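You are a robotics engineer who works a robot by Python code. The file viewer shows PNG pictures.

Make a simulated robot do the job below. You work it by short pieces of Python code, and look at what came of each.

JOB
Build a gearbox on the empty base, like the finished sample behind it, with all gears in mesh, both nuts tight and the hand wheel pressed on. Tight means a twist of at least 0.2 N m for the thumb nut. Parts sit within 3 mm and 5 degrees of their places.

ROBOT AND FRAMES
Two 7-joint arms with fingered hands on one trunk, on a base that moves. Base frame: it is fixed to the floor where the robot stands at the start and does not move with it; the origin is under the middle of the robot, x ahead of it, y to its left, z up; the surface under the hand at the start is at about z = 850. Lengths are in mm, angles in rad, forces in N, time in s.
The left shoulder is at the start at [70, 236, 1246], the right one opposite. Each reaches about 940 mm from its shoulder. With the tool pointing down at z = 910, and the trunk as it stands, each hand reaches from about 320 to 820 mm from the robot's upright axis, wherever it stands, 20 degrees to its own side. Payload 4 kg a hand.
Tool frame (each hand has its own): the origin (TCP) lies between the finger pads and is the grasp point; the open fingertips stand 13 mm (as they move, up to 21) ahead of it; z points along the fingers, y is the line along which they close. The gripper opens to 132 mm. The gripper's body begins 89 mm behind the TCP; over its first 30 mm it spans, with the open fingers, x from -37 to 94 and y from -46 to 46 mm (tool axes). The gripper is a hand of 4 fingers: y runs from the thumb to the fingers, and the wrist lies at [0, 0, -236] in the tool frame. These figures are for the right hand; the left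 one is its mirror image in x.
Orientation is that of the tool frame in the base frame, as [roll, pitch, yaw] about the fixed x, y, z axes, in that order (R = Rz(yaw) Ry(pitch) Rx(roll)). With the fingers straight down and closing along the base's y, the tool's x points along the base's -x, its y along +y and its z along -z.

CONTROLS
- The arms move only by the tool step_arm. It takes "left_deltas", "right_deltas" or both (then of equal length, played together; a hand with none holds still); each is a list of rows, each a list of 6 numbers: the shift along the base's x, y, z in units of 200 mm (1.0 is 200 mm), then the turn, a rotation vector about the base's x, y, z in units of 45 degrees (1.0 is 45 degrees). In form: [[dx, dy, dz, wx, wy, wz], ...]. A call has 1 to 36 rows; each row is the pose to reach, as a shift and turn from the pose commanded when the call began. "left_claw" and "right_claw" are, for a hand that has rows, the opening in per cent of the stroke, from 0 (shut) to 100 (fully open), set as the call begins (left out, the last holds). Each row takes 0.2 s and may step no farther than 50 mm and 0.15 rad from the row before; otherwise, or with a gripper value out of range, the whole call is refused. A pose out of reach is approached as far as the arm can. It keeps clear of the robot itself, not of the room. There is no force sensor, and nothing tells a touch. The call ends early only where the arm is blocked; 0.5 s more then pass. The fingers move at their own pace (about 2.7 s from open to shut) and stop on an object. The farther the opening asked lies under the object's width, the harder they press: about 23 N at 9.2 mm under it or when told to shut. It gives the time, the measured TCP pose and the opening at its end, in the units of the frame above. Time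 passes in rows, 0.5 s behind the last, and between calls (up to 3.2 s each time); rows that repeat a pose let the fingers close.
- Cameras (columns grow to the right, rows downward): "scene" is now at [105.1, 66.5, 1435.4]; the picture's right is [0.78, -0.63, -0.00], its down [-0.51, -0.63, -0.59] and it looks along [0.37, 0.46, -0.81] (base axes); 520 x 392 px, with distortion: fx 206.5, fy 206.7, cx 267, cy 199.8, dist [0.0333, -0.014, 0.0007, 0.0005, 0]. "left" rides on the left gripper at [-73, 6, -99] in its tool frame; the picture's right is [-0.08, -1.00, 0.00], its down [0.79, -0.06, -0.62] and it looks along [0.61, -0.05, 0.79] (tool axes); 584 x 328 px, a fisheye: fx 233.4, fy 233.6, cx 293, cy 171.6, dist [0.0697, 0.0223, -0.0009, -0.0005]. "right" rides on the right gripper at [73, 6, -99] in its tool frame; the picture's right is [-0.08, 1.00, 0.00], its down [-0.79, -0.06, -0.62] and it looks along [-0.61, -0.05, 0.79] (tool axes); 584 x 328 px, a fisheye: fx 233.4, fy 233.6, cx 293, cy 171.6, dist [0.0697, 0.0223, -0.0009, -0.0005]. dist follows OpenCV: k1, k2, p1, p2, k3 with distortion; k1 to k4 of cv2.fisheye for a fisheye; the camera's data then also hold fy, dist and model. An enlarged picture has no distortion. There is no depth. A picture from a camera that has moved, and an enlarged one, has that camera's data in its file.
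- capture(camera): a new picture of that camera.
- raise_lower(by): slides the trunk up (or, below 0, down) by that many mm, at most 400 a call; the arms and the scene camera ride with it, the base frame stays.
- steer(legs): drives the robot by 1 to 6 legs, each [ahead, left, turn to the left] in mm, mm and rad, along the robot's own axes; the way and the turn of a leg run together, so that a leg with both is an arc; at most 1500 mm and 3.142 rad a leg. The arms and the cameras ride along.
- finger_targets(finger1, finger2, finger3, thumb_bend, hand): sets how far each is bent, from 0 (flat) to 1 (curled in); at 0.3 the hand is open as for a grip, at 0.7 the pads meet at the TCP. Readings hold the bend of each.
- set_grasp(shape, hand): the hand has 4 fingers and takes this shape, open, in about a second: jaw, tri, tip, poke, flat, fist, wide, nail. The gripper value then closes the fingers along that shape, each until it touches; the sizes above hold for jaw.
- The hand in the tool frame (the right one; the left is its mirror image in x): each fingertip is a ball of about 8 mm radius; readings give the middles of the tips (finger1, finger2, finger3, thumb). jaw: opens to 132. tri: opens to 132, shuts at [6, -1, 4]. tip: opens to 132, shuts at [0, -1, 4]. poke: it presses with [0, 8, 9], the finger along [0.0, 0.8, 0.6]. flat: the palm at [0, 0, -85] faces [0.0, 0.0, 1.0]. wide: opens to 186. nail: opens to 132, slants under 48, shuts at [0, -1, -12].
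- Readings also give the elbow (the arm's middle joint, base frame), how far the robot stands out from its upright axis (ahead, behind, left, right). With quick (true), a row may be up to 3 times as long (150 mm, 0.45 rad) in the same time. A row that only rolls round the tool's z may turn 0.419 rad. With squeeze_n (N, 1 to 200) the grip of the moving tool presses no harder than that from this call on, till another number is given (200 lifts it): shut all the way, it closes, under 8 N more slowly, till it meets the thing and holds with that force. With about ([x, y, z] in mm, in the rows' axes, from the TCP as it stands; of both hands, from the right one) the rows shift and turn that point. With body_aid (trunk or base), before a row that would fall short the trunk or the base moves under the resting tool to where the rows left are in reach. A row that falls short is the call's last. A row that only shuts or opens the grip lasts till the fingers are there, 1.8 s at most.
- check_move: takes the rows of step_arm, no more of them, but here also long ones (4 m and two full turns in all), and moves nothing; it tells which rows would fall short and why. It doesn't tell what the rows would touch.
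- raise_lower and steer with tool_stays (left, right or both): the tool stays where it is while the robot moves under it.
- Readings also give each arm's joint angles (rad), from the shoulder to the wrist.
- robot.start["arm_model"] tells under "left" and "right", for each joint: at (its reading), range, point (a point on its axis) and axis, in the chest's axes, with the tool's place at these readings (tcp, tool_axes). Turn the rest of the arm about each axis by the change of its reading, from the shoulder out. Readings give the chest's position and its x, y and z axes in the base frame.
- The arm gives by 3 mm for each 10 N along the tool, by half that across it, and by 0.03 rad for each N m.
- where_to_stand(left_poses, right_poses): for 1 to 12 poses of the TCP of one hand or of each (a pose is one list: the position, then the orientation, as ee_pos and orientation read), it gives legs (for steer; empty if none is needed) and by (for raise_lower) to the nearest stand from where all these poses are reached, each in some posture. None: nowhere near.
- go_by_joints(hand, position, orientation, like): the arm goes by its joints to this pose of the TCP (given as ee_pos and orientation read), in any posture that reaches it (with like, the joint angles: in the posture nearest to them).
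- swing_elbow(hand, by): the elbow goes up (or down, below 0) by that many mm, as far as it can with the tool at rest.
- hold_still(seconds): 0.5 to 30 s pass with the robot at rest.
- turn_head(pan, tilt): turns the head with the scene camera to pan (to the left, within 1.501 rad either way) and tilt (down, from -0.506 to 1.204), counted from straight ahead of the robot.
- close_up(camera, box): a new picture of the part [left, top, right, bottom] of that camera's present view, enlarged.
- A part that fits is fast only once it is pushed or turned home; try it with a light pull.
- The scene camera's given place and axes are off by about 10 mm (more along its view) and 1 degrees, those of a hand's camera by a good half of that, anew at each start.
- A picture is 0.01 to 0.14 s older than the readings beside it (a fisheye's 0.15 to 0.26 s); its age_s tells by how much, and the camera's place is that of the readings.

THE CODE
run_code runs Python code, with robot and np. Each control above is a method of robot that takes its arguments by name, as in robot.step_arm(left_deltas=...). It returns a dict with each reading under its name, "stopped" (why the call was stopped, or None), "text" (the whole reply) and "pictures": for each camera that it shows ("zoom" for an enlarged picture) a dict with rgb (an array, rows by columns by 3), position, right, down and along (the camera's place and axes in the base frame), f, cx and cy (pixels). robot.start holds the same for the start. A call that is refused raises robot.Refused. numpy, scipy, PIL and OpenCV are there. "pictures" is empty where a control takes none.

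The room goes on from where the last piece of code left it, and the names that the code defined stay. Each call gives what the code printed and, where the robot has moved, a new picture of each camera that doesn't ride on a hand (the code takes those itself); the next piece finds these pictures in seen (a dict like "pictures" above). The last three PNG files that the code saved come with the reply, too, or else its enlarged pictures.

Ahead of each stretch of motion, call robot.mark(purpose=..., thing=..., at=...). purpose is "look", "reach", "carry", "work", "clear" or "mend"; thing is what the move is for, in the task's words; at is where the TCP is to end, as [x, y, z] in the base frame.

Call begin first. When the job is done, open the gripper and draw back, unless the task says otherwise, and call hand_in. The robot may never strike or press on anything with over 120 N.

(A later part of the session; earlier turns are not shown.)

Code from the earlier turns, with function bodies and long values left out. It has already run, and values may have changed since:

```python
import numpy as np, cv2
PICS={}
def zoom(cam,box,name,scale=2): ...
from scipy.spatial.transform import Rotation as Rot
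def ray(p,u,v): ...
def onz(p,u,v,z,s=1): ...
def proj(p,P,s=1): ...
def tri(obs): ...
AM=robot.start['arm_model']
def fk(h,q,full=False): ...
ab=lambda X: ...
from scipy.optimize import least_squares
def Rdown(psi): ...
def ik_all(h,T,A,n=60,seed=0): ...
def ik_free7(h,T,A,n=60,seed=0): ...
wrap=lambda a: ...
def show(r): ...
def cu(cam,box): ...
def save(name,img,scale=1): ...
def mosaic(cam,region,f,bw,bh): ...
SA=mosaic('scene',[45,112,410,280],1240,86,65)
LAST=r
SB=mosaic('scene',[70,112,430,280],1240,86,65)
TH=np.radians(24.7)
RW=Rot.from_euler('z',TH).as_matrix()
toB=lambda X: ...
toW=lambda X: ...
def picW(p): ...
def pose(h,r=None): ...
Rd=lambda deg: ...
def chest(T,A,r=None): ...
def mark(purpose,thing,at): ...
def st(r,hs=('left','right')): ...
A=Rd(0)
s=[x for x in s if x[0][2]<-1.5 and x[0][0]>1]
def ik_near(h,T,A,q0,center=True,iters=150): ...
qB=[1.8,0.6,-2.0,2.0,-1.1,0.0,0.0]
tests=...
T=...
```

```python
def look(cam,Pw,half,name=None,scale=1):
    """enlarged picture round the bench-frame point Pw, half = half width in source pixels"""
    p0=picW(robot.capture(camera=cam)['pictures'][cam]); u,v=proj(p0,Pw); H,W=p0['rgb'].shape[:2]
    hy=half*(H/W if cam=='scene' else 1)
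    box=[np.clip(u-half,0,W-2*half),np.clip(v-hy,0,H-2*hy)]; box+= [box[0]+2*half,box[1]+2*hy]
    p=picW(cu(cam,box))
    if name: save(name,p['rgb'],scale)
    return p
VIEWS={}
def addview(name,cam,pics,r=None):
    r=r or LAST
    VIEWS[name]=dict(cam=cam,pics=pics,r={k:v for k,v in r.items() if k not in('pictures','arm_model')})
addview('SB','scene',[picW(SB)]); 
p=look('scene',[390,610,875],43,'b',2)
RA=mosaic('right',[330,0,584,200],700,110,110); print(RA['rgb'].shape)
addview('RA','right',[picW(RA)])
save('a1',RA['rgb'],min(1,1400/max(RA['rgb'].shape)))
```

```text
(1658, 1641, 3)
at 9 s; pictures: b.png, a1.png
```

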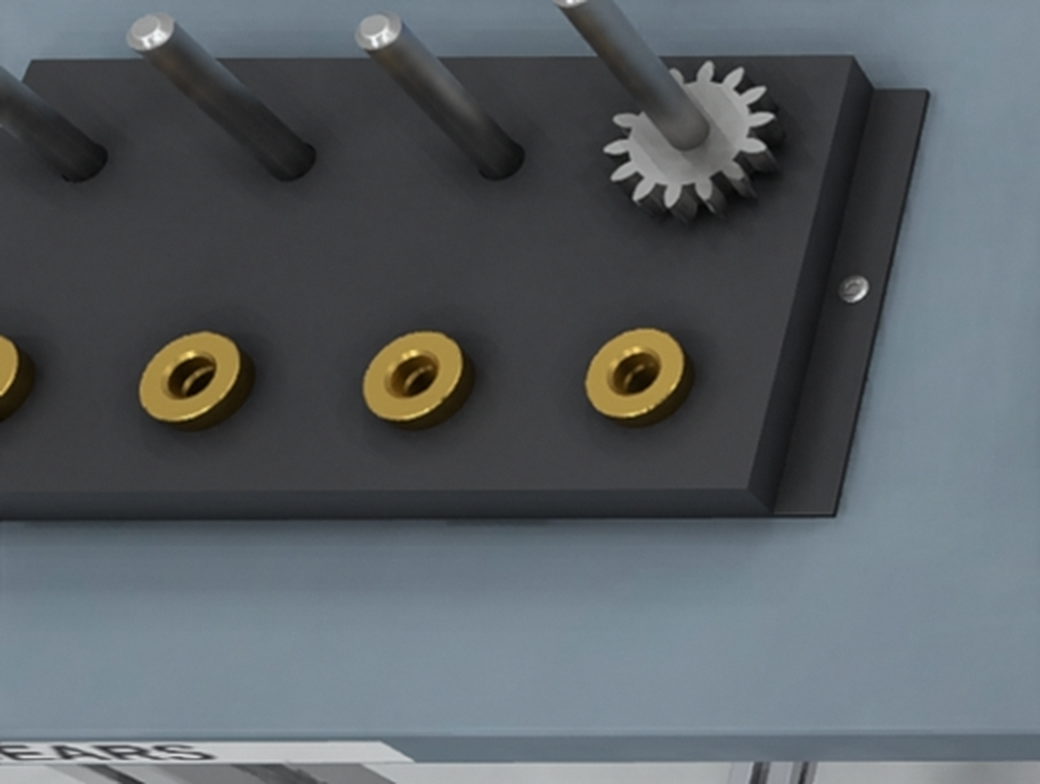

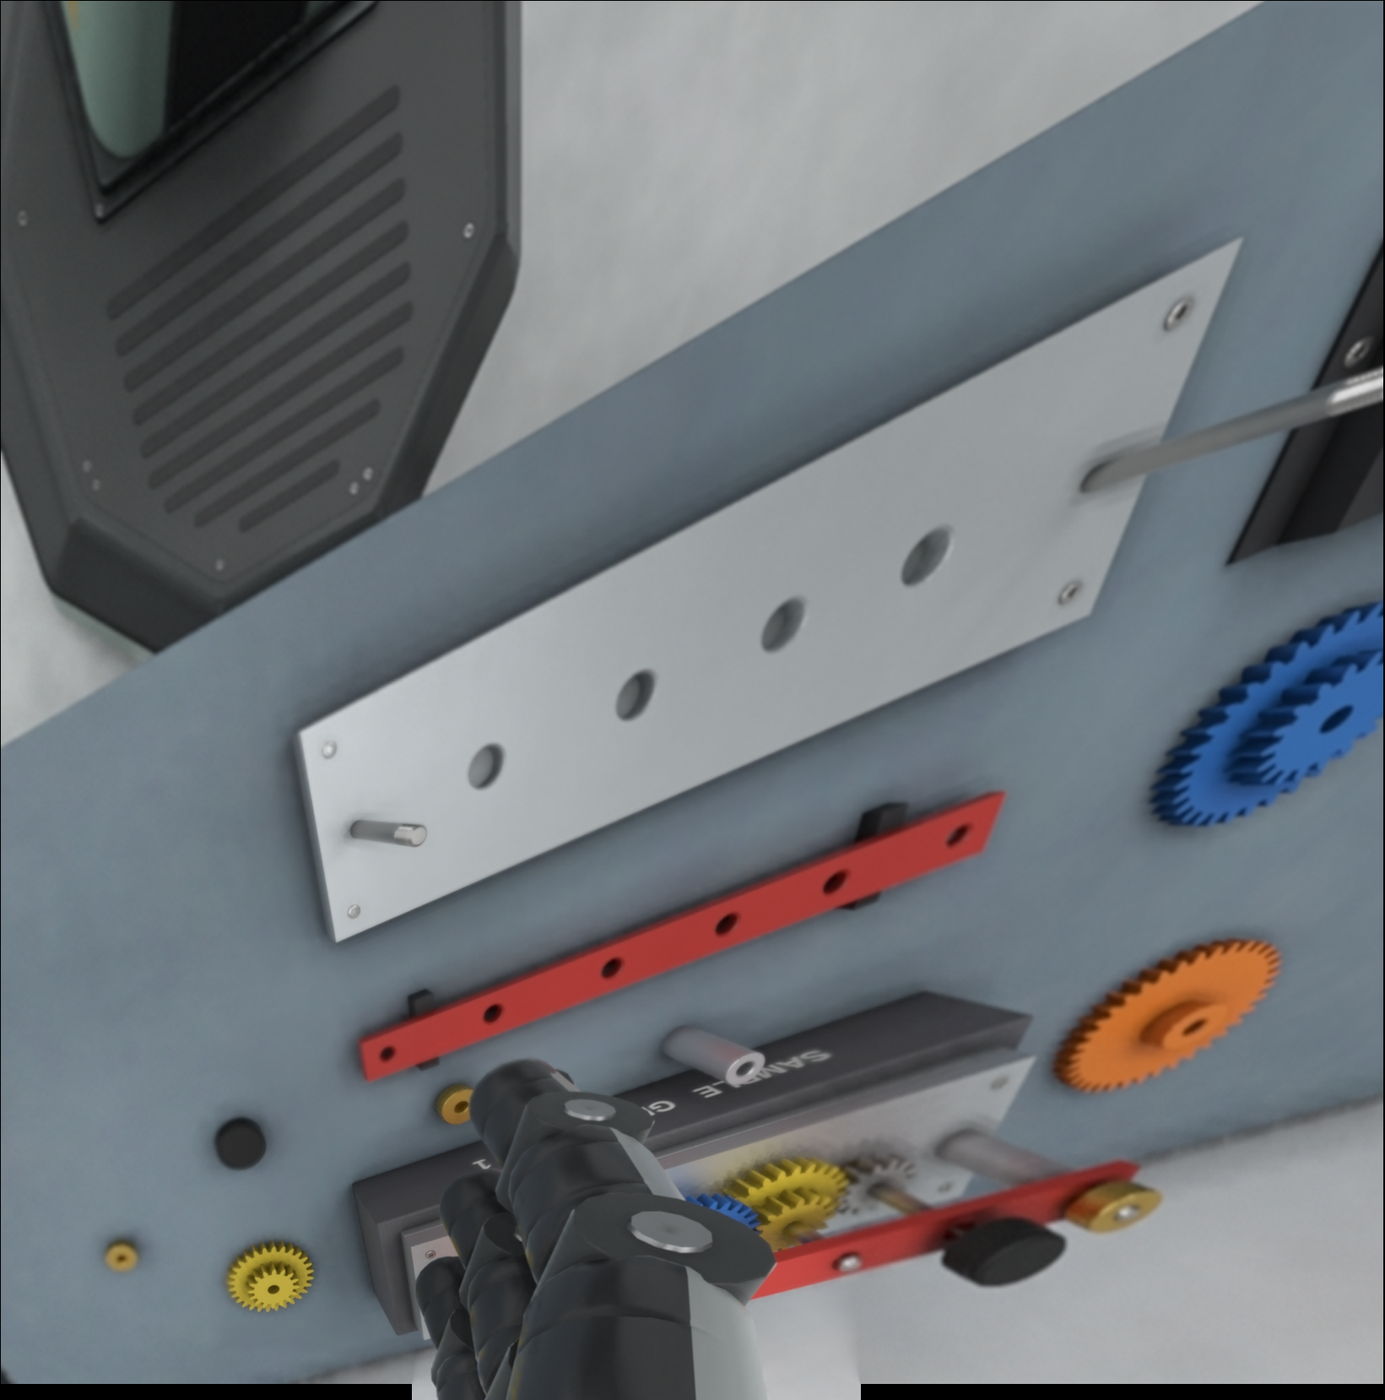

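```python
T=np.array([380,585,1000.]); A=Rd(0)
mark('reach','bushing',T)
r=robot.raise_lower(by=80); LAST=r; st(r); print(r['chest position'])
q,e,m,el=ik_near('left',*chest(T,A),qB); print(q,e,m,el)
def gbj(h,T,A,like):
    global LAST
    r=robot.go_by_joints(hand=h,position=[float(x) for x in toB(T)],orientation=[float(x) for x in Rot.from_matrix(RW@A).as_euler('xyz')],like=[float(x) for x in like])
    LAST=r; CMD[h]=(np.array(T,float),A.copy()); st(r,[h]); return r
CMD={}
try: r=gbj('left',T,A,q)
except robot.Refused as e: print('refused',e)
```

```text
t=10.2 left T=[  99.53  843.15 1254.3 ] rxyz=[  0.15   0.   179.91] gap=131.7 q=[2.375, 0.201, 0.937, 2.244, 1.255, 0.829, -2.85]
t=10.2 right T=[ 423.21   -0.27 1241.6 ] rxyz=[  0.03   0.11 161.64] gap=132.0 q=[2.929, 0.78, -2.536, 2.178, -1.264, 0.763, 1.386]
[-102.9, 281.3, 1326.1]
[ 2.08  1.08 -2.24  2.4  -1.26  0.01  1.24] 8.038873388460929e-14 0.11408107357465003 [237.71 528.49  75.39]
refused it found no way there; nothing moved
at 10 s; pictures: scene
```

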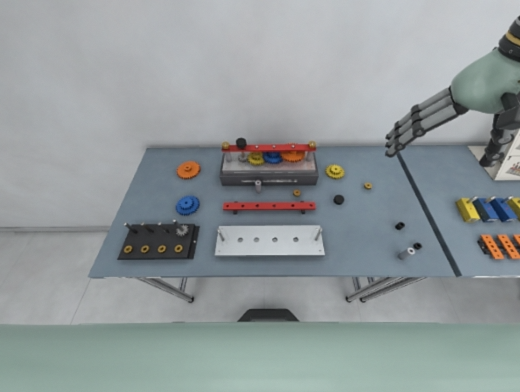

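```python
from scipy.optimize import minimize
q0=np.array(LAST['left_joint angles']); qg=q.copy()
def fromchest(t,r=None):
    r=r or LAST; C=np.array(r['chest axes']).T
    return toW(C@t+np.array(r['chest position']))
def segdev(qa,qb,h='left',n=13):
    Ps=np.array([fk(h,qa+(qb-qa)*s)[0] for s in np.linspace(0,1,n)]); a,b=Ps[0],Ps[-1]
    t=np.clip((Ps-a)@(b-a)/((b-a)@(b-a)+1e-9),0,1); d=np.linalg.norm(Ps-a-t[:,None]*(b-a),axis=1)
    return d.max(), min(a[2],b[2])-Ps[:,2].min(), np.linalg.norm(np.diff(Ps,axis=0),axis=1).sum(), Ps
print('direct',segdev(q0,qg)[:3])
rg=np.array(AM['left']['range'])
def cost(qv):
    d1,s1,l1,P1=segdev(q0,qv); d2,s2,l2,P2=segdev(qv,qg)
    low=min(P1[:,2].min(),P2[:,2].min())
    return l1+l2+8*(max(0,d1-130)+max(0,d2-130)+max(0,s1-20)+max(0,s2-20)+max(0,-335-low))+30*(np.abs(qv-q0).max()+np.abs(qv-qg).max())
rng=np.random.default_rng(0); best=[]
for k in range(6):
    x0=np.array([0.4,0.5,0,2.0,0,-1.0,-0.8])+rng.normal(0,0.3,7)
    s=minimize(cost,np.clip(x0,rg[:,0]+.2,rg[:,1]-.2),method='Powell',bounds=list(zip(rg[:,0]+.15,rg[:,1]-.15)),options=dict(maxfev=900))
    best.append((s.fun,s.x)); t,a,pts,_=fk('left',s.x,True)
    print(round(s.fun),s.x,'tcp',fromchest(t),'z',a[:,2],'elbow',pts[3],np.array(segdev(q0,s.x)[:3]),np.array(segdev(s.x,qg)[:3]))
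```

```text
direct (np.float64(700.0634650146623), np.float64(0.0), np.float64(2053.9341564342985))
2144 [ 2.16 -0.25 -0.93  2.36 -1.32  1.86 -0.28] tcp [  56.55  452.68 1358.18] z [-0.22  0.88 -0.41] elbow [330.99 122.49 200.17] [220.13   0.   697.54] [130.     0.   593.13]
2152 [ 2.17 -0.25 -0.97  2.36 -1.26  1.86 -0.33] tcp [  57.06  450.88 1355.03] z [-0.22  0.89 -0.39] elbow [329.43 121.8  201.83] [221.19   0.   699.52] [130.     0.   591.49]
2145 [ 2.15 -0.25 -0.93  2.36 -1.32  1.86 -0.28] tcp [  56.8   452.74 1358.58] z [-0.23  0.88 -0.41] elbow [332.77 122.53 197.8 ] [220.15   0.   697.58] [130.01   0.   593.3 ]
2150 [ 2.16 -0.25 -0.96  2.36 -1.27  1.86 -0.32] tcp [  56.99  451.26 1355.77] z [-0.22  0.89 -0.4 ] elbow [330.14 121.95 200.98] [220.97   0.   699.11] [130.     0.   591.87]
2145 [ 2.15 -0.25 -0.93  2.36 -1.32  1.86 -0.28] tcp [  56.74  452.81 1358.71] z [-0.23  0.88 -0.41] elbow [332.77 122.54 197.81] [220.03   0.   697.3 ] [130.2    0.   593.66]
2148 [ 2.16 -0.25 -0.94  2.36 -1.29  1.86 -0.3 ] tcp [  56.89  451.92 1357.05] z [-0.22  0.89 -0.4 ] elbow [331.35 122.2  199.53] [220.59   0.   698.4 ] [130.     0.   592.52]
at 10 s; pictures: none, as the robot has not moved
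```

```python
def fkb(h,Q):
    m=AM[h]; N=len(Q); R=np.tile(np.eye(3),(N,1,1)); t=np.zeros((N,3)); pts=[]
    for i in range(7):
        a=np.array(m['axis'][i]); a=a/np.linalg.norm(a); p=np.array(m['point'][i]); pts.append(R@p+t)
        K=np.array([[0,-a[2],a[1]],[a[2],0,-a[0]],[-a[1],a[0],0]]); d=(Q[:,i]-m['at'][i])[:,None,None]
        Ri=np.eye(3)+np.sin(d)*K+(1-np.cos(d))*(K@K)
        t=np.einsum('nij,nj->ni',R,p-Ri@p)+t; R=R@Ri
    return R@np.array(m['tcp'])+t, R@np.array(m['tool_axes']).T, np.stack(pts,1)
def pcost(x,nv,det=False):
    Qs=np.vstack([q0,x.reshape(nv,7),qg]); c=0; info=[]; n=11
    Q=np.vstack([Qs[i]+np.linspace(0,1,n)[:,None]*(Qs[i+1]-Qs[i]) for i in range(nv+1)])
    T_,A_,pts=fkb('left',Q)
    for i in range(nv+1):
        Ps=T_[i*n:(i+1)*n]; a,b=Ps[0],Ps[-1]
        t=np.clip((Ps-a)@(b-a)/((b-a)@(b-a)+1e-9),0,1); d=np.linalg.norm(Ps-a-t[:,None]*(b-a),axis=1).max()
        s=min(a[2],b[2])-Ps[:,2].min(); L=np.linalg.norm(np.diff(Ps,axis=0),axis=1).sum()
        c+=L+10*max(0,d-160)+10*max(0,s-25)+120*np.linalg.norm(Qs[i+1]-Qs[i]); info.append((round(d),round(s),round(L)))
    for X,rad in [(T_,330),(pts[:,5],330),(pts[:,3],280)]:
        c+=3*np.maximum(0,rad-np.hypot(X[:,0],X[:,1])).sum()
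    over=np.clip((T_[:,0]-130)/60,0,1); c+=3*(over*np.maximum(0,-325-T_[:,2])).sum()
    return (c,info,T_) if det else c
res=[]
for nv,x0s in [(1,[[0.2,0.5,0.6,1.8,0,-1,-1],[0.3,1.2,0,1.2,0,-0.5,-1],[0.8,1.5,-0.5,1.2,0,-0.5,-1]]),(2,[[1.2,0.2,1.57,1.7,0.5,0,-1.5,0.2,0.5,0.0,2,0,-1.5,0],[1.2,1.0,1.0,1.5,0.5,0,-1.5,0.5,1.4,-0.5,2,-1,-0.5,0]])]:
    for x0 in x0s:
        s=minimize(pcost,x0,args=(nv,),method='SLSQP',bounds=list(zip(rg[:,0]+.15,rg[:,1]-.15))*nv,options=dict(maxiter=150,eps=1e-4))
        c,info,T_=pcost(s.x,nv,True); res.append((c,s.x.reshape(nv,7))); print(round(c),info)
        for qv in s.x.reshape(nv,7):
            t,a,pts,_=fk('left',qv,True); print('   ',qv,'tcp',t.round(),'z',a[:,2],'elbow',pts[3].round())
```

```text
4364 [(216, 0, 653), (282, 0, 847)]
    [-0.38  1.29  0.35  2.24  1.32  1.7  -1.22] tcp [200. 264.  40.] z [-0.56 -0.82  0.1 ] elbow [ 63. 570. -89.]
4364 [(216, 0, 653), (283, 0, 847)]
    [-0.38  1.29  0.34  2.25  1.32  1.69 -1.21] tcp [200. 264.  40.] z [-0.56 -0.82  0.12] elbow [ 62. 570. -90.]
4364 [(218, 0, 657), (281, 0, 843)]
    [-0.37  1.29  0.32  2.24  1.32  1.69 -1.22] tcp [201. 263.  37.] z [-0.57 -0.81  0.12] elbow [ 64. 570. -90.]
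2075 [(78, 0, 338), (52, 0, 170), (119, 0, 473)]
    [ 0.97 -0.17  0.58  2.21  1.1   1.86 -1.9 ] tcp [161. 316.  77.] z [-0.89 -0.45  0.08] elbow [ 368.  191. -171.]
    [ 0.38  1.62 -0.15  2.1  -1.1   1.86 -0.46] tcp [244. 270.  34.] z [-0.62 -0.78  0.07] elbow [ 92. 581.  24.]
2073 [(64, 0, 302), (55, 0, 175), (137, 0, 513)]
    [ 1.02 -0.17  0.73  2.24  1.12  1.86 -1.95] tcp [144. 327.  63.] z [-0.84 -0.53  0.11] elbow [ 375.  196. -159.]
    [ 0.36  1.57 -0.01  2.14 -0.88  1.86 -0.51] tcp [229. 261.  51.] z [-0.7  -0.71 -0.03] elbow [ 96. 581.  14.]
at 10 s; pictures: none, as the robot has not moved
```

```python
def pcost2(x,nv,det=False):
    c,info,T_=pcost(x,nv,True)
    Qs=np.vstack([q0,x.reshape(nv,7),qg]); n=11
    Q=np.vstack([Qs[i]+np.linspace(0,1,n)[:,None]*(Qs[i+1]-Qs[i]) for i in range(nv+1)])
    T_,A_,pts=fkb('left',Q)
    c+=5*np.maximum(0,310-np.linalg.norm(T_-pts[:,1],axis=1)).sum()
    c+=5*np.maximum(0,290-np.linalg.norm(T_-pts[:,3],axis=1)).sum()
    c+=60*np.maximum(0,A_[:,2,2]+0.2).sum()
    return (c,info,T_) if det else c
res=[]
for nv,x0s in [(1,[[0.2,0.5,0.6,1.8,0,-1,-1],[0.3,1.2,0,1.2,0,-0.5,-1],[0.8,1.5,-0.5,1.2,0,-0.5,-1],[0.3,0.3,1.2,1.5,0,-0.5,-1]]),(2,[[1.2,0.2,1.57,1.7,0.5,0,-1.5,0.2,0.5,0.0,2,0,-1.5,0],[1.2,1.0,1.0,1.5,0.5,0,-1.5,0.5,1.4,-0.5,2,-1,-0.5,0],[.8,0,1.3,2,1,-.8,-1.5,0,0.8,-0.2,2,-1,-1.5,0]])]:
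    for x0 in x0s:
        s=minimize(pcost2,x0,args=(nv,),method='SLSQP',bounds=list(zip(rg[:,0]+.15,rg[:,1]-.15))*nv,options=dict(maxiter=150,eps=1e-4))
        c,info,T_=pcost2(s.x,nv,True); res.append((c,s.x.reshape(nv,7))); print(round(c),info)
        for qv in s.x.reshape(nv,7):
            t,a,pts,_=fk('left',qv,True); print('   ',qv,'tcp',t.round(),'z',a[:,2],'elbow',pts[3].round())
```

```text
3824 [(268, 0, 786), (160, 0, 796)]
    [ 0.25  1.72  1.06  1.66 -1.32  1.86 -0.85] tcp [150. 323. 301.] z [-0.27 -0.94 -0.21] elbow [ 63. 573.  81.]
3823 [(269, 0, 790), (160, 0, 800)]
    [ 0.33  1.75  0.99  1.66 -1.32  1.86 -0.97] tcp [143. 317. 304.] z [-0.25 -0.94 -0.24] elbow [ 55. 571.  89.]
3825 [(269, 0, 787), (160, 0, 797)]
    [ 0.23  1.71  1.08  1.65 -1.32  1.86 -0.94] tcp [153. 326. 302.] z [-0.27 -0.94 -0.2 ] elbow [ 64. 573.  79.]
3823 [(269, 0, 789), (160, 0, 800)]
    [ 0.29  1.74  1.03  1.66 -1.32  1.86 -0.9 ] tcp [145. 318. 304.] z [-0.26 -0.94 -0.24] elbow [ 58. 571.  87.]
2730 [(95, 0, 354), (105, 0, 555), (160, 5, 523)]
    [-0.36  0.43  1.12  2.36  1.32 -1.53 -1.33] tcp [ 133.  756. -145.] z [ 0.14  0.89 -0.43] elbow [ -25.  403. -290.]
    [ 0.1   1.36 -0.17  2.36 -0.88 -1.68 -0.16] tcp [ 511.  514. -132.] z [ 0.68  0.72 -0.12] elbow [106. 573. -72.]
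2369 [(127, 0, 492), (73, 0, 297), (140, 0, 618)]
    [ 1.7   0.15  0.45  1.65  0.67  1.83 -1.92] tcp [135. 395. 287.] z [-0.87 -0.4  -0.29] elbow [402. 300.  74.]
    [ 1.01  1.74 -0.3   1.82 -0.7   1.64 -0.51] tcp [309. 323. 172.] z [-0.11 -0.96 -0.25] elbow [ 41. 577.  53.]
2676 [(130, 0, 410), (116, 0, 508), (160, 3, 461)]
    [ 0.05  0.39  1.17  2.36  1.32 -1.86 -1.37] tcp [ 226.  715. -145.] z [ 0.52  0.72 -0.46] elbow [  95.  394. -308.]
    [ 0.4   1.02 -0.47  2.21 -1.32 -1.86 -0.04] tcp [ 545.  462. -195.] z [ 0.7   0.7  -0.15] elbow [ 168.  523. -165.]
at 10 s; pictures: none, as the robot has not moved
```

```python
def q2W(h,q):
    t,a=fk(h,q); C=np.array(LAST['chest axes']).T
    return fromchest(t), RW.T@C@a
v1,v2=res[-1][1]
mark('reach','bushing',T)
try:
    r=gbj('left',*q2W('left',v2),v2)
except robot.Refused as e:
    print('direct to via 2 refused:',e)
    r=gbj('left',*q2W('left',v1),v1)
    r=gbj('left',*q2W('left',v2),v2)
r=gbj('left',T,A,qg)
```

```text
t=19.7 left T=[ 570.45  758.52 1128.2 ] rxyz=[ 80.31 -26.99 -40.69] gap=131.8 q=[0.407, 1.038, -0.489, 2.225, -1.271, -1.859, -0.072]
t=24.4 left T=[380.72 584.6  999.5 ] rxyz=[-0.09  0.   -0.23] gap=131.8 q=[2.07, 1.077, -2.225, 2.41, -1.262, 0.003, 1.253]
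at 24 s; pictures: scene
```

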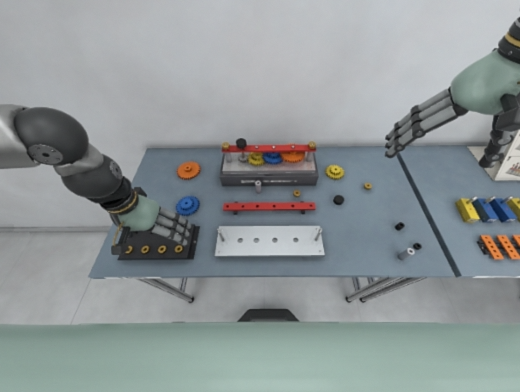

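```python
p=picW(robot.capture(camera='left')['pictures']['left']); save('a0',p['rgb'],2); print({k:v for k,v in p.items() if k!='rgb'})
LA=picW(mosaic('left',[130,0,470,230],800,110,110)); print(LA['rgb'].shape)
addview('LA','left',[LA]); save('a1',LA['rgb'],min(1,1500/max(LA['rgb'].shape)))
p=look('left',[385,600,875],45,'b',2)
```

```text
{'position': array([ 308.1 ,  578.92, 1098.6 ]), 'right': array([-0.07,  1.  , -0.  ]), 'down': array([0.79, 0.06, 0.61]), 'along': array([ 0.61,  0.04, -0.79]), 'f': 233.4, 'cx': 293.0, 'cy': 171.6, 'fy': 233.6, 'dist': array([ 0.07,  0.02, -0.  , -0.  ]), 'model': 'fisheye', 'age_s': 0.226}
(1080, 1603, 3)
at 24 s; pictures: a0.png, a1.png, b.png
```

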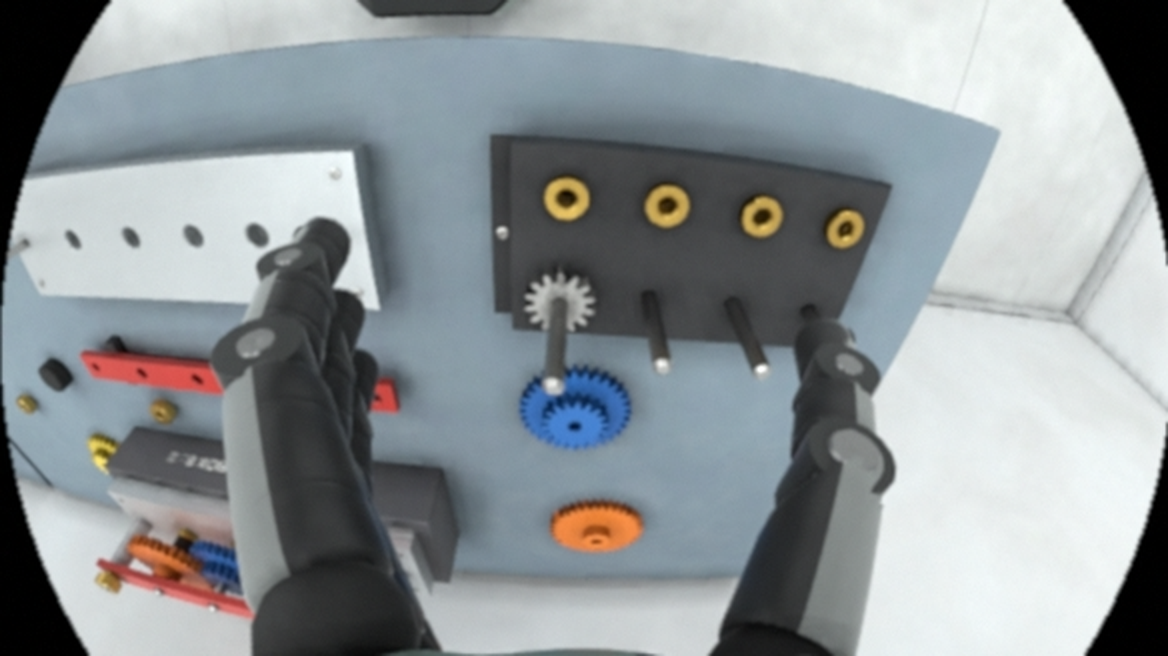

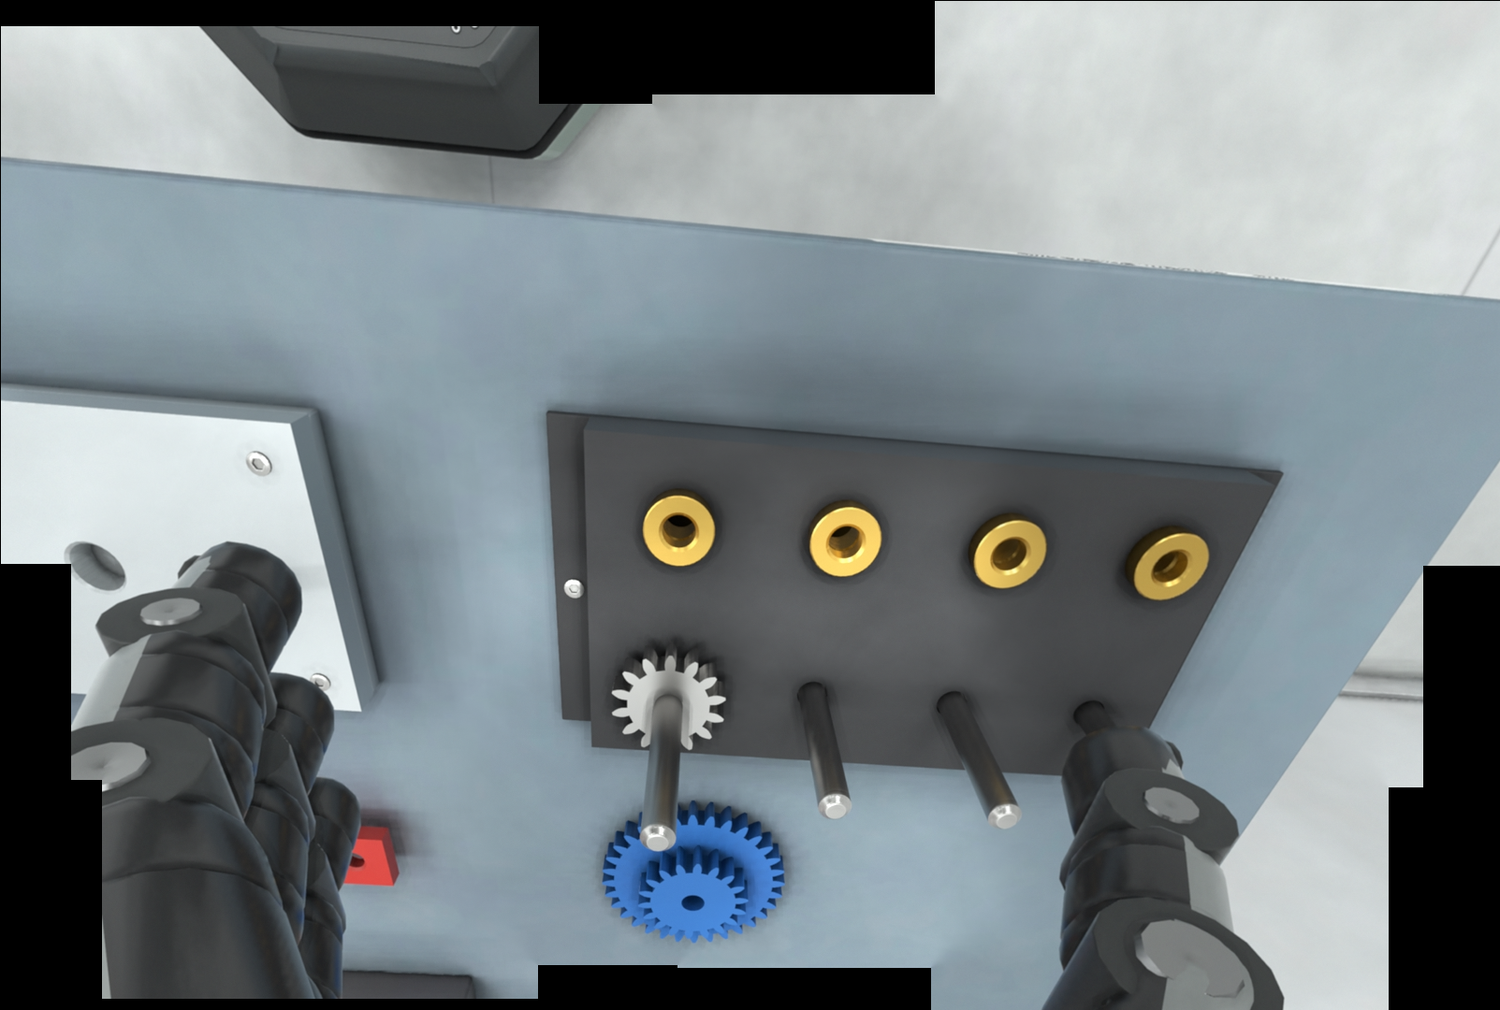

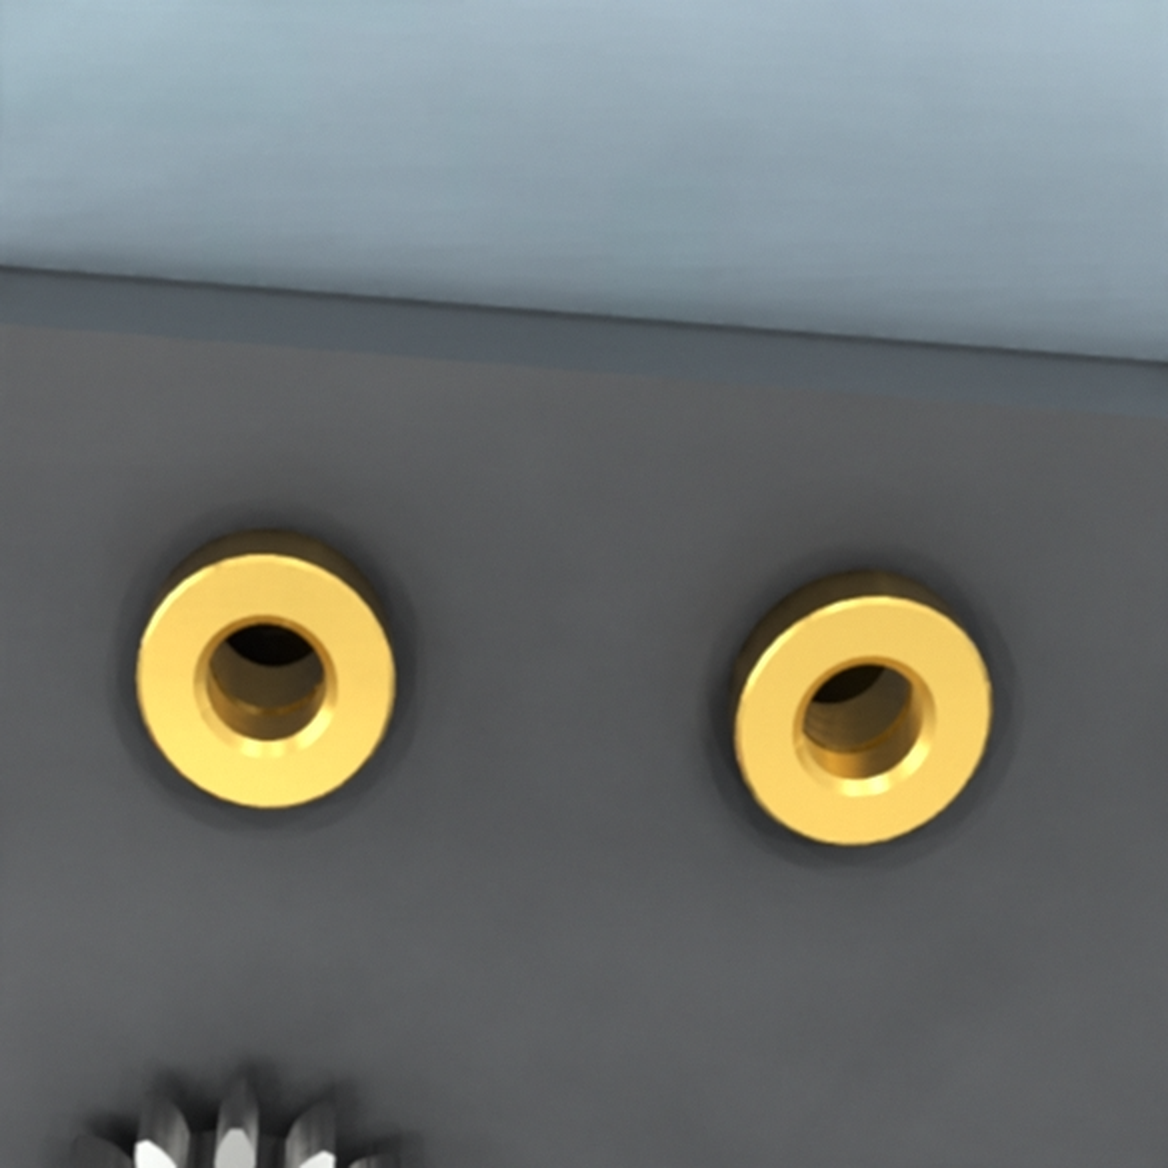

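```python
z=cu('left',[45,245,125,325]); save('a1',z['rgb'][::-1,::-1],2); PICS['l_samp']=picW(z)
SC=picW(mosaic('scene',[100,125,440,280],1240,86,65)); addview('SC','scene',[SC]); save('a2',SC['rgb'],0.8)
LA2=picW(mosaic('left',[0,60,140,240],500,70,70)); VIEWS['LA']['pics'].append(LA2); print(LA2['rgb'].shape)
```

```text
(2145, 2145, 3)
at 24 s; pictures: a1.png, a2.png
```

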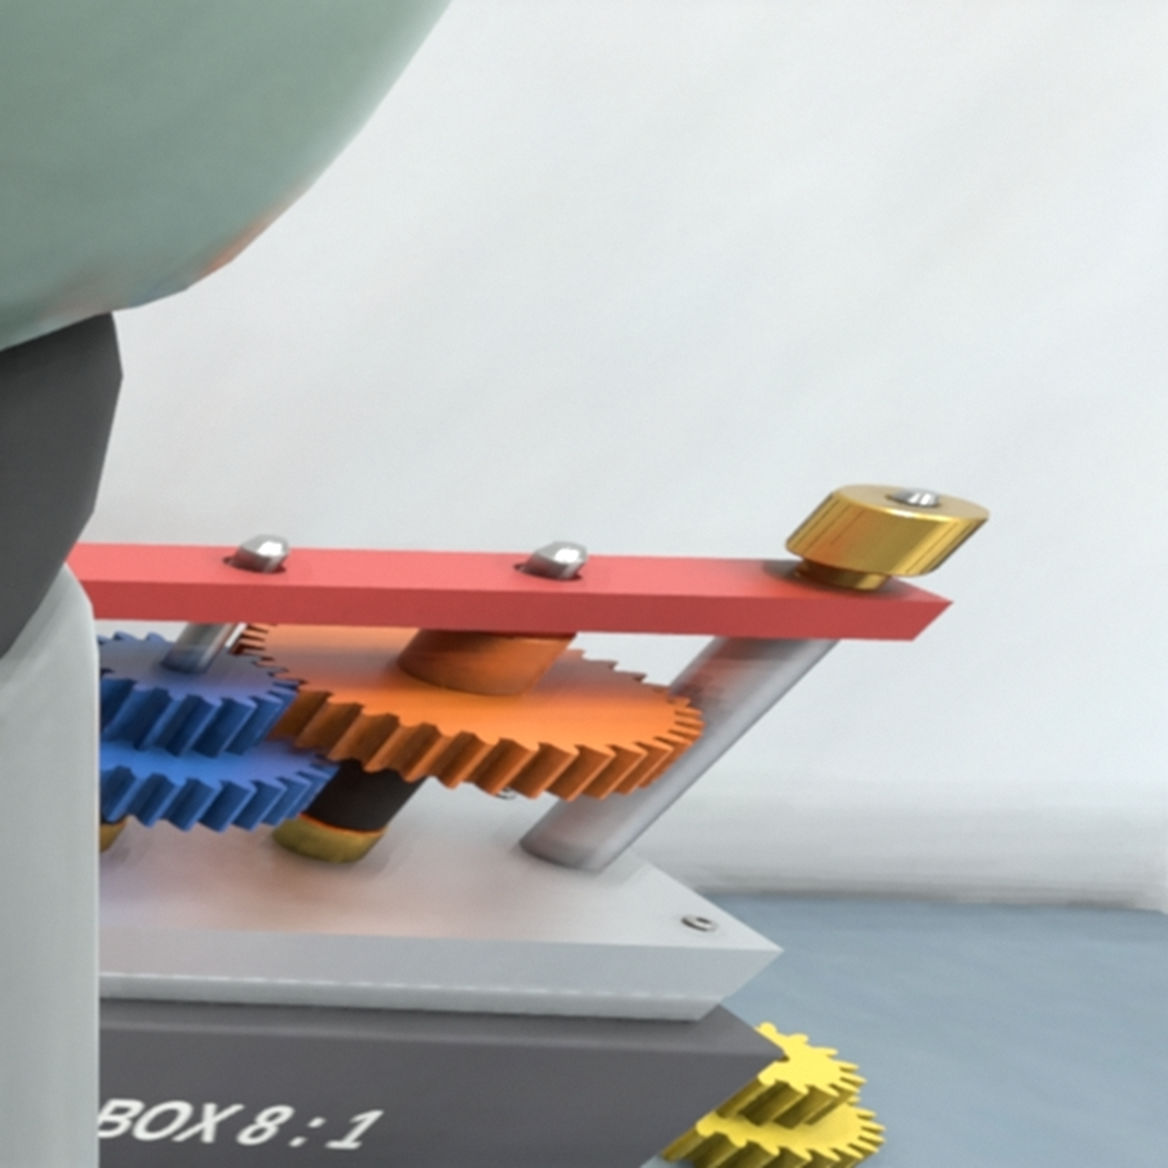

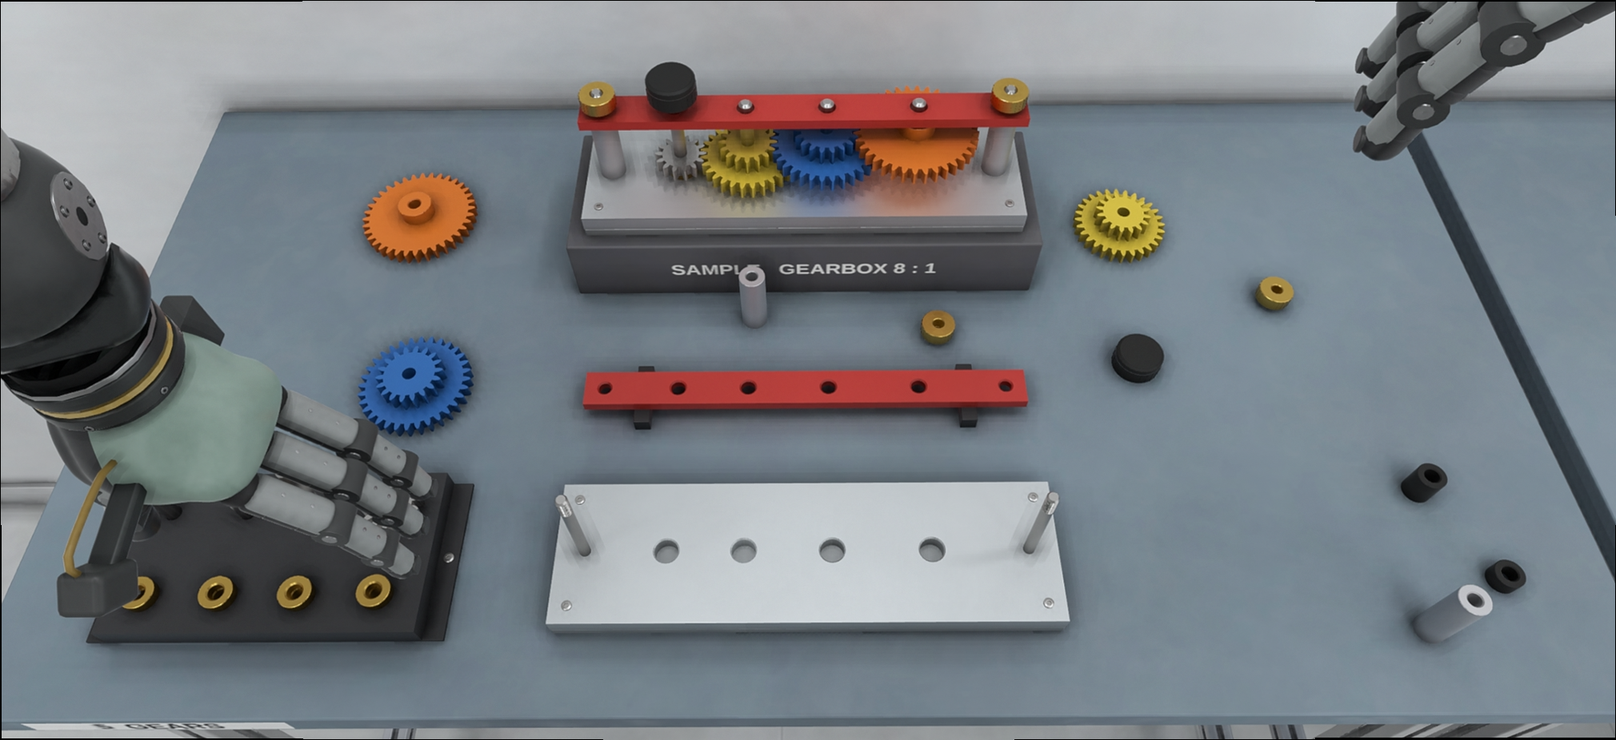

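```python
def addv(name,cam,pics,stand): VIEWS[name]=dict(cam=cam,pics=pics,stand=stand)
addv('L0','left',[picW(PICS['l_3']),picW(PICS['l_2']),picW(PICS['l_rack'])],0)
addv('R0','right',[picW(PICS['r_sample']),picW(PICS['r_sp'])],0)
addv('S0','scene',[picW(PICS['s_base']),picW(PICS['s_sample'])],0)
addv('SA','scene',[picW(SA)],1)
for k in ['SB','SC','RA','LA']: VIEWS[k]['stand']=2
OBS={}  # (view,feature)->(direction in camera axes, sigma in rad)
def camdir(p,u,v):
    d=np.array([(u-p['cx'])/p['f'],(v-p['cy'])/p['f'],1.]); return d/np.linalg.norm(d)
def pick(view,s,idx=0,sig=1.5,**kw):
    p=VIEWS[view]['pics'][idx]
    for k,(u,v) in kw.items(): OBS[view,k]=(camdir(p,(u+.5)/s-.5,(v+.5)/s-.5),sig/p['f'])
pick('SC',.8,h1=(666,550),h2=(743,550),h3=(831,550),h4=(931,549),BL=(580,499),FL=(566,605),BR=(1032,497),FR=(1048,603),RS=(449,558),b4=(373,591),b3=(294,592),b2=(215,592),blue=(409,373),orange=(414,204),yel=(1123,212),r1=(604,388),r2=(678,388),r3=(748,387),r4=(828,387),r5=(918,386),r6=(1005,386))
pick('LA',1500/1603,b4=(679,530),b3=(845,541),b2=(1010,553),b1=(1171,566),RS=(574,589),FL=(259,463),BL=(320,681),h1=(95,566),blue=(693,902),s4=(657,842),s3=(834,810),s2=(1005,820))
pick('SB',1,b1=(252,753),b2=(362,753),b3=(472,752),b4=(582,749),RS=(691,710),FL=(852,772),BL=(873,630),h1=(992,699),h2=(1100,698),h3=(1223,698),h4=(1362,697),BR=(1500,627),FR=(1525,770),blue=(640,462),orange=(653,242),yel=(1617,253),s4=(552,558),s3=(455,580),s2=(342,581),s1=(230,581),r1=(909,483),r2=(1011,482),r3=(1107,482),r4=(1217,481),r5=(1341,481),r6=(1460,480))
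pick('RA',1400/1658,h4=(486,765),h3=(635,695),h2=(783,624),h1=(927,556),FR=(329,749),BR=(353,911),FL=(1178,313),BL=(1070,593),RS=(1358,351),blue=(1336,718),orange=(1193,1026),yel=(273,1289),r6=(387,1053),r5=(492,1013),r4=(611,967),r3=(726,923),r2=(834,882),r1=(959,834))
pick('L0',2,sig=.8,b1=(430,845),b2=(488,818),b3=(548,789),b4=(611,759),blue=(385,376),RS=(643,679),FL=(790,692),BL=(740,527),h1=(870,565),h2=(961,518),h3=(1075,461),r1=(668,235),r2=(783,155),r3=(904,70),s4=(490,637),s3=(428,685),s2=(355,725),s1=(289,761))
pick('R0',2,sig=.8,h4=(638,522),h3=(799,426),h2=(966,326),h1=(1134,226),FR=(486,528),BR=(493,683),r6=(513,818),r5=(620,766),r4=(744,706),r3=(868,646),r2=(990,589),r1=(1133,519))
pick('S0',2,h4=(513,506),h3=(369,444),FR=(634,654),BR=(717,499),r6=(788,332),r5=(652,282),r4=(518,231),r3=(405,189),r2=(309,154),r1=(212,118))
pick('SA',1,orange=(553,296),blue=(535,526),b1=(112,866),b2=(232,855),b3=(351,844),b4=(468,832),h1=(899,741),h2=(1009,731),h3=(1135,720),h4=(1274,707),yel=(1531,241),FL=(752,830),BL=(776,680),FR=(1435,766),RS=(590,778),r1=(817,525),r6=(1375,479))
PT={}; HE={c:np.zeros(6) for c in ['left','right','scene']}; VN={}; STN={0:np.zeros(3),1:np.zeros(3)}
def camR(p):
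    M=np.array([p['right'],p['down'],p['along']]).T; U,_,Vt=np.linalg.svd(M); return U@Vt
def campose(p,he,vn=None,stn=None):
    R=camR(p); c=np.array(p['position'])+R@he[:3]; R=R@Rot.from_rotvec(he[3:]).as_matrix()
    if vn is not None: c=c+vn[:3]; R=Rot.from_rotvec(vn[3:]).as_matrix()@R
    if stn is not None:
        Z=Rot.from_euler('z',stn[2]).as_matrix(); c=Z@c+[stn[0],stn[1],0]; R=Z@R
    return c,R
def vpose(v): V=VIEWS[v]; return campose(V['pics'][0],HE[V['cam']],VN.get(v),STN.get(V['stand']))
def cal(p,cam,vn=None,stn=None):
    c,R=campose(p,HE[cam],vn,stn); q=dict(p); q.update(position=c,right=R[:,0],down=R[:,1],along=R[:,2]); return q
def vpic(v,i=0): V=VIEWS[v]; return cal(V['pics'][i],V['cam'],VN.get(v),STN.get(V['stand']))
EXTRA=[]  # functions PT->residual list
def BA(verbose=True):
    from scipy.sparse import lil_matrix
    fs=sorted({f for v,f in OBS}); vs=[v for v in VIEWS if any(k[0]==v for k in OBS)]; cs=list(HE); ss=list(STN)
    for f in fs:
        if f not in PT:
            v=[k[0] for k in OBS if k[1]==f][0]; c,R=vpose(v); d=R@OBS[v,f][0]; PT[f]=c+d*(870-c[2])/d[2]
    x0=np.r_[np.ravel([HE[c] for c in cs]),np.ravel([VN.get(v,np.zeros(6)) for v in vs]),np.ravel([STN[s] for s in ss]),np.ravel([PT[f] for f in fs])]
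    i1=18;i2=i1+6*len(vs);i3=i2+3*len(ss)
    sg=np.r_[np.ravel([[7,7,7,.012,.012,.012] if c=='scene' else [3.5,3.5,3.5,.007,.007,.007] for c in cs]),np.ravel([[1.5,1.5,1.,.002,.002,.002] if VIEWS[v]['cam']=='scene' else [.5,.5,.5,.0015,.0015,.0015] for v in vs]),np.ravel([[2,2,.003]]*len(ss))]
    byv={v:([fs.index(k[1]) for k in OBS if k[0]==v],np.array([OBS[k][0] for k in OBS if k[0]==v]),np.array([OBS[k][1] for k in OBS if k[0]==v])) for v in vs}
    bas={v:(np.cross(b[1],[0,1,0])/np.linalg.norm(np.cross(b[1],[0,1,0]),axis=1)[:,None]) for v,b in byv.items()}; bas={v:(e,np.cross(byv[v][1],e)) for v,e in bas.items()}
    def fun(x,det=False):
        X=x[i3:].reshape(-1,3); out=[x[:i3]/sg]; D={}
        for j,v in enumerate(vs):
            V=VIEWS[v]; k=cs.index(V['cam']); s=V['stand']
            c,R=campose(V['pics'][0],x[6*k:6*k+6],x[i1+6*j:i1+6*j+6],x[i2+3*ss.index(s):i2+3*ss.index(s)+3] if s in ss else None)
            idx,d,sig=byv[v]; q=(X[idx]-c)@R; L=np.linalg.norm(q,axis=1)
            e=np.c_[(q*bas[v][0]).sum(1),(q*bas[v][1]).sum(1)]; rr=e/(L*sig)[:,None]
            n2=(rr**2).sum(1); rr=rr*((np.log1p(n2/9)*9/(n2+1e-12)+1e-12)**.5)[:,None]
            out.append(rr.ravel()); D[v]=[(fs[i],float(np.hypot(*ee))) for i,ee in zip(idx,e)]
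        Pd=dict(zip(fs,X))
        for ex in EXTRA: out.append(np.ravel(ex(Pd)))
        return D if det else np.concatenate(out)
    s=least_squares(fun,x0,x_scale=np.r_[sg,np.ones(3*len(fs))],max_nfev=40); x=s.x
    cov=np.linalg.pinv(s.jac.T@s.jac); sd=np.sqrt(np.diag(cov))
    for k,c in enumerate(cs): HE[c]=x[6*k:6*k+6]
    for j,v in enumerate(vs): VN[v]=x[i1+6*j:i1+6*j+6]
    for j,k in enumerate(ss): STN[k]=x[i2+3*j:i2+3*j+3]
    for j,f in enumerate(fs): PT[f]=x[i3+3*j:i3+3*j+3]
    if verbose:
        print('cost',s.cost,'n',len(s.fun)-len(x))
        for k,c in enumerate(cs): print(c,HE[c][:3],np.degrees(HE[c][3:]),'+-',sd[6*k:6*k+3],np.degrees(sd[6*k+3:6*k+6]))
        D=fun(x,True)
        for v in vs[-12:]: w=max(D[v],key=lambda t:t[1]); print(' ',v,VN[v][:3],np.degrees(VN[v][3:]),'rms %.2f'%np.sqrt(np.mean([e**2 for f,e in D[v]])),'worst %s %.2f'%w)
BA(); print(STN)
for f in sorted(PT): print(f,PT[f])
```

```text
cost 12.144782424451105 n 190
left [ 2.1  -3.   -3.39] [ 0.34  0.12 -0.18] +- [1.51 1.95 2.3 ] [0.23 0.23 0.22]
right [-1.78  2.2  -1.43] [0.08 0.03 0.34] +- [2.43 2.63 2.53] [0.27 0.26 0.21]
scene [ 0.38  6.87 11.44] [-0.44 -0.07  0.32] +- [3.01 3.26 2.75] [0.25 0.25 0.22]
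  SB [ 0.    0.43 -0.37] [-0.02 -0.    0.  ] rms 0.28 worst b4 0.88
  RA [ 0.03 -0.13  0.06] [ 0.   -0.01 -0.02] rms 0.26 worst FR 0.54
  LA [-0.06  0.04  0.05] [-0.01  0.01  0.02] rms 0.18 worst RS 0.48
  SC [ 0.1   0.14 -0.17] [ 0.01  0.01 -0.01] rms 0.34 worst RS 0.58
  L0 [ 0.03 -0.01 -0.03] [-0.01 -0.01 -0.01] rms 0.46 worst RS 0.88
  R0 [-0.02  0.09 -0.01] [0.01 0.01 0.01] rms 0.46 worst r2 0.80
  S0 [ 0.09 -0.23 -0.03] [-0.01  0.   -0.01] rms 0.29 worst h4 0.46
  SA [-0.08 -0.33  0.3 ] [ 0.04 -0.    0.01] rms 0.30 worst FL 0.52
{0: array([0.38, 0.97, 0.  ]), 1: array([-0.14, -0.59,  0.  ])}
BL [453.34 450.81 866.78]
BR [452.28 135.06 868.27]
FL [377.33 451.19 867.03]
FR [376.04 135.19 868.98]
RS [417.87 540.64 850.2 ]
b1 [386.04 733.   872.63]
b2 [385.52 680.62 873.28]
b3 [385.31 628.43 873.95]
b4 [385.83 577.17 873.94]
blue [558.4  591.82 867.46]
h1 [414.91 388.01 866.5 ]
h2 [414.91 335.59 866.74]
h3 [414.79 275.65 866.42]
h4 [414.3  208.02 867.6 ]
orange [730.68 623.7  865.7 ]
r1 [544.79 442.74 865.91]
r2 [544.66 387.29 866.03]
r3 [544.42 334.88 866.35]
r4 [544.11 274.94 866.87]
r5 [544.07 207.51 866.9 ]
r6 [543.9  142.6  867.28]
s1 [446.59 732.62 929.05]
s2 [445.43 679.82 931.16]
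s3 [445.23 628.01 931.42]
s4 [445.86 576.6  948.64]
yel [711.68  24.09 871.04]
at 24 s; pictures: none, as the robot has not moved
```

```python
from scipy.ndimage import map_coordinates, gaussian_filter
def projN(p,X):
    q=(np.atleast_2d(X)-p['position']); z=q@p['along']
    return np.c_[p['cx']+p['f']*(q@p['right'])/z, p['cy']+p['f']*(q@p['down'])/z]
def onzN(p,uv,z):
    uv=np.atleast_2d(uv); d=np.outer((uv[:,0]-p['cx'])/p['f'],p['right'])+np.outer((uv[:,1]-p['cy'])/p['f'],p['down'])+p['along']
    return p['position']+d*((z-p['position'][2])/d[:,2])[:,None]
def circ(C,r,a0=0,a1=360,n=90,Rm=None):
    t=np.radians(np.linspace(a0,a1,n)); L=np.c_[r*np.cos(t),r*np.sin(t),0*t]
    return np.array(C)+(L if Rm is None else L@Rm.T)
def overlay(p,curves,name,scale=2,crop=None,flip=False,pts=None):
    im=cv2.resize(p['rgb'],None,fx=scale,fy=scale,interpolation=cv2.INTER_CUBIC)
    cols=[(255,0,0),(0,255,0),(0,128,255),(255,0,255),(0,255,255),(255,128,0)]
    for i,c in enumerate(curves):
        uv=(projN(p,c)+.5)*scale-.5
        for u,v in uv: cv2.circle(im,(int(round(u*16)),int(round(v*16))),14,cols[i%6],-1,cv2.LINE_AA,4)
    if pts is not None:
        for u,v in (np.array(pts)+.5)*scale-.5: cv2.circle(im,(int(round(u*16)),int(round(v*16))),14,(255,255,255),-1,cv2.LINE_AA,4)
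    if crop is not None: im=im[max(0,int(crop[1]*scale)):int(crop[3]*scale),max(0,int(crop[0]*scale)):int(crop[2]*scale)]
    if flip: im=im[::-1,::-1]
    if name: save(name,im)
    return im
def chan(p,mode):
    I=p['rgb'].astype(float)
    if mode=='gray': return I.mean(2)
    if mode=='brass': return (I[...,0]+I[...,1])/2-I[...,2]
    if mode=='red': return I[...,0]-(I[...,1]+I[...,2])/2
    if mode=='blue': return I[...,2]-I[...,0]
    if mode=='R': return I[...,0]
def edges(p,C,r,w,mode='gray',pol=0,arcs=((0,360),),n=120,Rm=None,sm=0.8):
    """subpixel edge points near the circle; pol=+1: brighter outside"""
    G=gaussian_filter(chan(p,mode),sm); ts=np.concatenate([np.linspace(a,b,max(3,int(n*(b-a)/360)),endpoint=False) for a,b in arcs]); out=[];S=[]
    rs=np.linspace(r-w,r+w,41); Rm=np.eye(3) if Rm is None else Rm
    for t in np.radians(ts):
        uv=projN(p,np.array(C)+np.outer(rs,Rm@[np.cos(t),np.sin(t),0]))
        if uv.min()<1 or uv[:,0].max()>G.shape[1]-2 or uv[:,1].max()>G.shape[0]-2: continue
        g=np.gradient(map_coordinates(G,[uv[:,1],uv[:,0]],order=1)); g=np.abs(g) if pol==0 else pol*g
        g=gaussian_filter(g,1.0); k=int(np.argmax(g))
        if k<1 or k>39 or g[k]<=0: continue
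        dk=0.5*(g[k-1]-g[k+1])/(g[k-1]-2*g[k]+g[k+1]-1e-12); out.append(uv[k]+dk*(uv[k+1]-uv[k-1])/2); S.append(g[k])
    return np.array(out),np.array(S)
def fitcirc(p,C,r,w=1.5,mode='gray',pol=0,arcs=((0,360),),fixr=False,it=3,sm=0.8):
    C=np.array(C,float)
    for i in range(it):
        E,S=edges(p,C,r,max(w*0.6**i,min(w,0.7)),mode,pol,arcs,sm=sm); E=E[S>0.3*np.median(S)]; X=onzN(p,E,C[2])[:,:2]
        f=lambda x:np.hypot(X[:,0]-x[0],X[:,1]-x[1])-(r if fixr else x[2])
        s=least_squares(f,[C[0],C[1],r],loss='cauchy',f_scale=0.12); C[:2]=s.x[:2]; r=r if fixr else s.x[2]
    return C,r,float(np.median(np.abs(s.fun))),E
def lookc(cam,Pw,half,vn=None):
    p0=cal(picW(robot.capture(camera=cam)['pictures'][cam]),cam,vn); u,v=proj(p0,Pw); H,W=p0['rgb'].shape[:2]
    hy=half*(H/W if cam=='scene' else 1)
    box=[np.clip(u-half,0,W-2*half),np.clip(v-hy,0,H-2*hy)]; box+= [box[0]+2*half,box[1]+2*hy]
    raw=picW(cu(cam,box)); p=cal(raw,cam,vn); p['raw']=raw; return p
ims=[]
for k in ['b4','b1']:
    p=lookc('left',PT[k],24,VN['LA']); C,rr,e,E=fitcirc(p,PT[k],11,mode='R',pol=-1); print(k,C,rr,e)
    C2,r2,e2,_=fitcirc(p,C,5.8,w=1,mode='R',pol=1,arcs=((120,240),)); print('  bore chamfer',C2,r2,e2)
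    ims.append(overlay(p,[circ(C,rr),circ(C-[0,0,6],rr),circ(C-[0,0,8],rr),circ(C-[0,0,10],rr)],None,1.3))
save('a1',np.hstack(ims))
p=vpic('LA'); s=1500/1603
for nme,(t,b) in dict(rackFR=((585,430),(590,416)),rackFL=((1272,484),(1251,471)),baseFL=((293,422),(314,408))).items():
    print(nme,[ (z,onz(p,*t,z,s)[:2]) for z in (864,866,868)],[(z,onz(p,*b,z,s)[:2]) for z in (850,852)])
```

```text
b4 [386.26 577.08 873.94] 10.909795392073208 0.038127158669710504
  bore chamfer [386.2  577.12 873.94] 5.146677601135943 0.008343266426348972
b1 [386.6  733.21 872.63] 11.0118906466745 0.024652453413962938
  bore chamfer [385.67 732.7  872.63] 4.738440875674813 0.10932834778682032
rackFR [(864, array([361.6 , 547.94])), (866, array([361.11, 548.22])), (868, array([360.61, 548.5 ]))] [(850, array([360.88, 547.64])), (852, array([360.42, 547.91]))]
rackFL [(864, array([361.38, 757.87])), (866, array([360.89, 756.37])), (868, array([360.4 , 754.86]))] [(850, array([361.4 , 759.49])), (852, array([360.93, 758.06]))]
baseFL [(864, array([365.81, 462.73])), (866, array([365.28, 463.73])), (868, array([364.75, 464.74]))] [(850, array([364.94, 463.2 ])), (852, array([364.45, 464.15]))]
at 24 s; pictures: a1.png
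```

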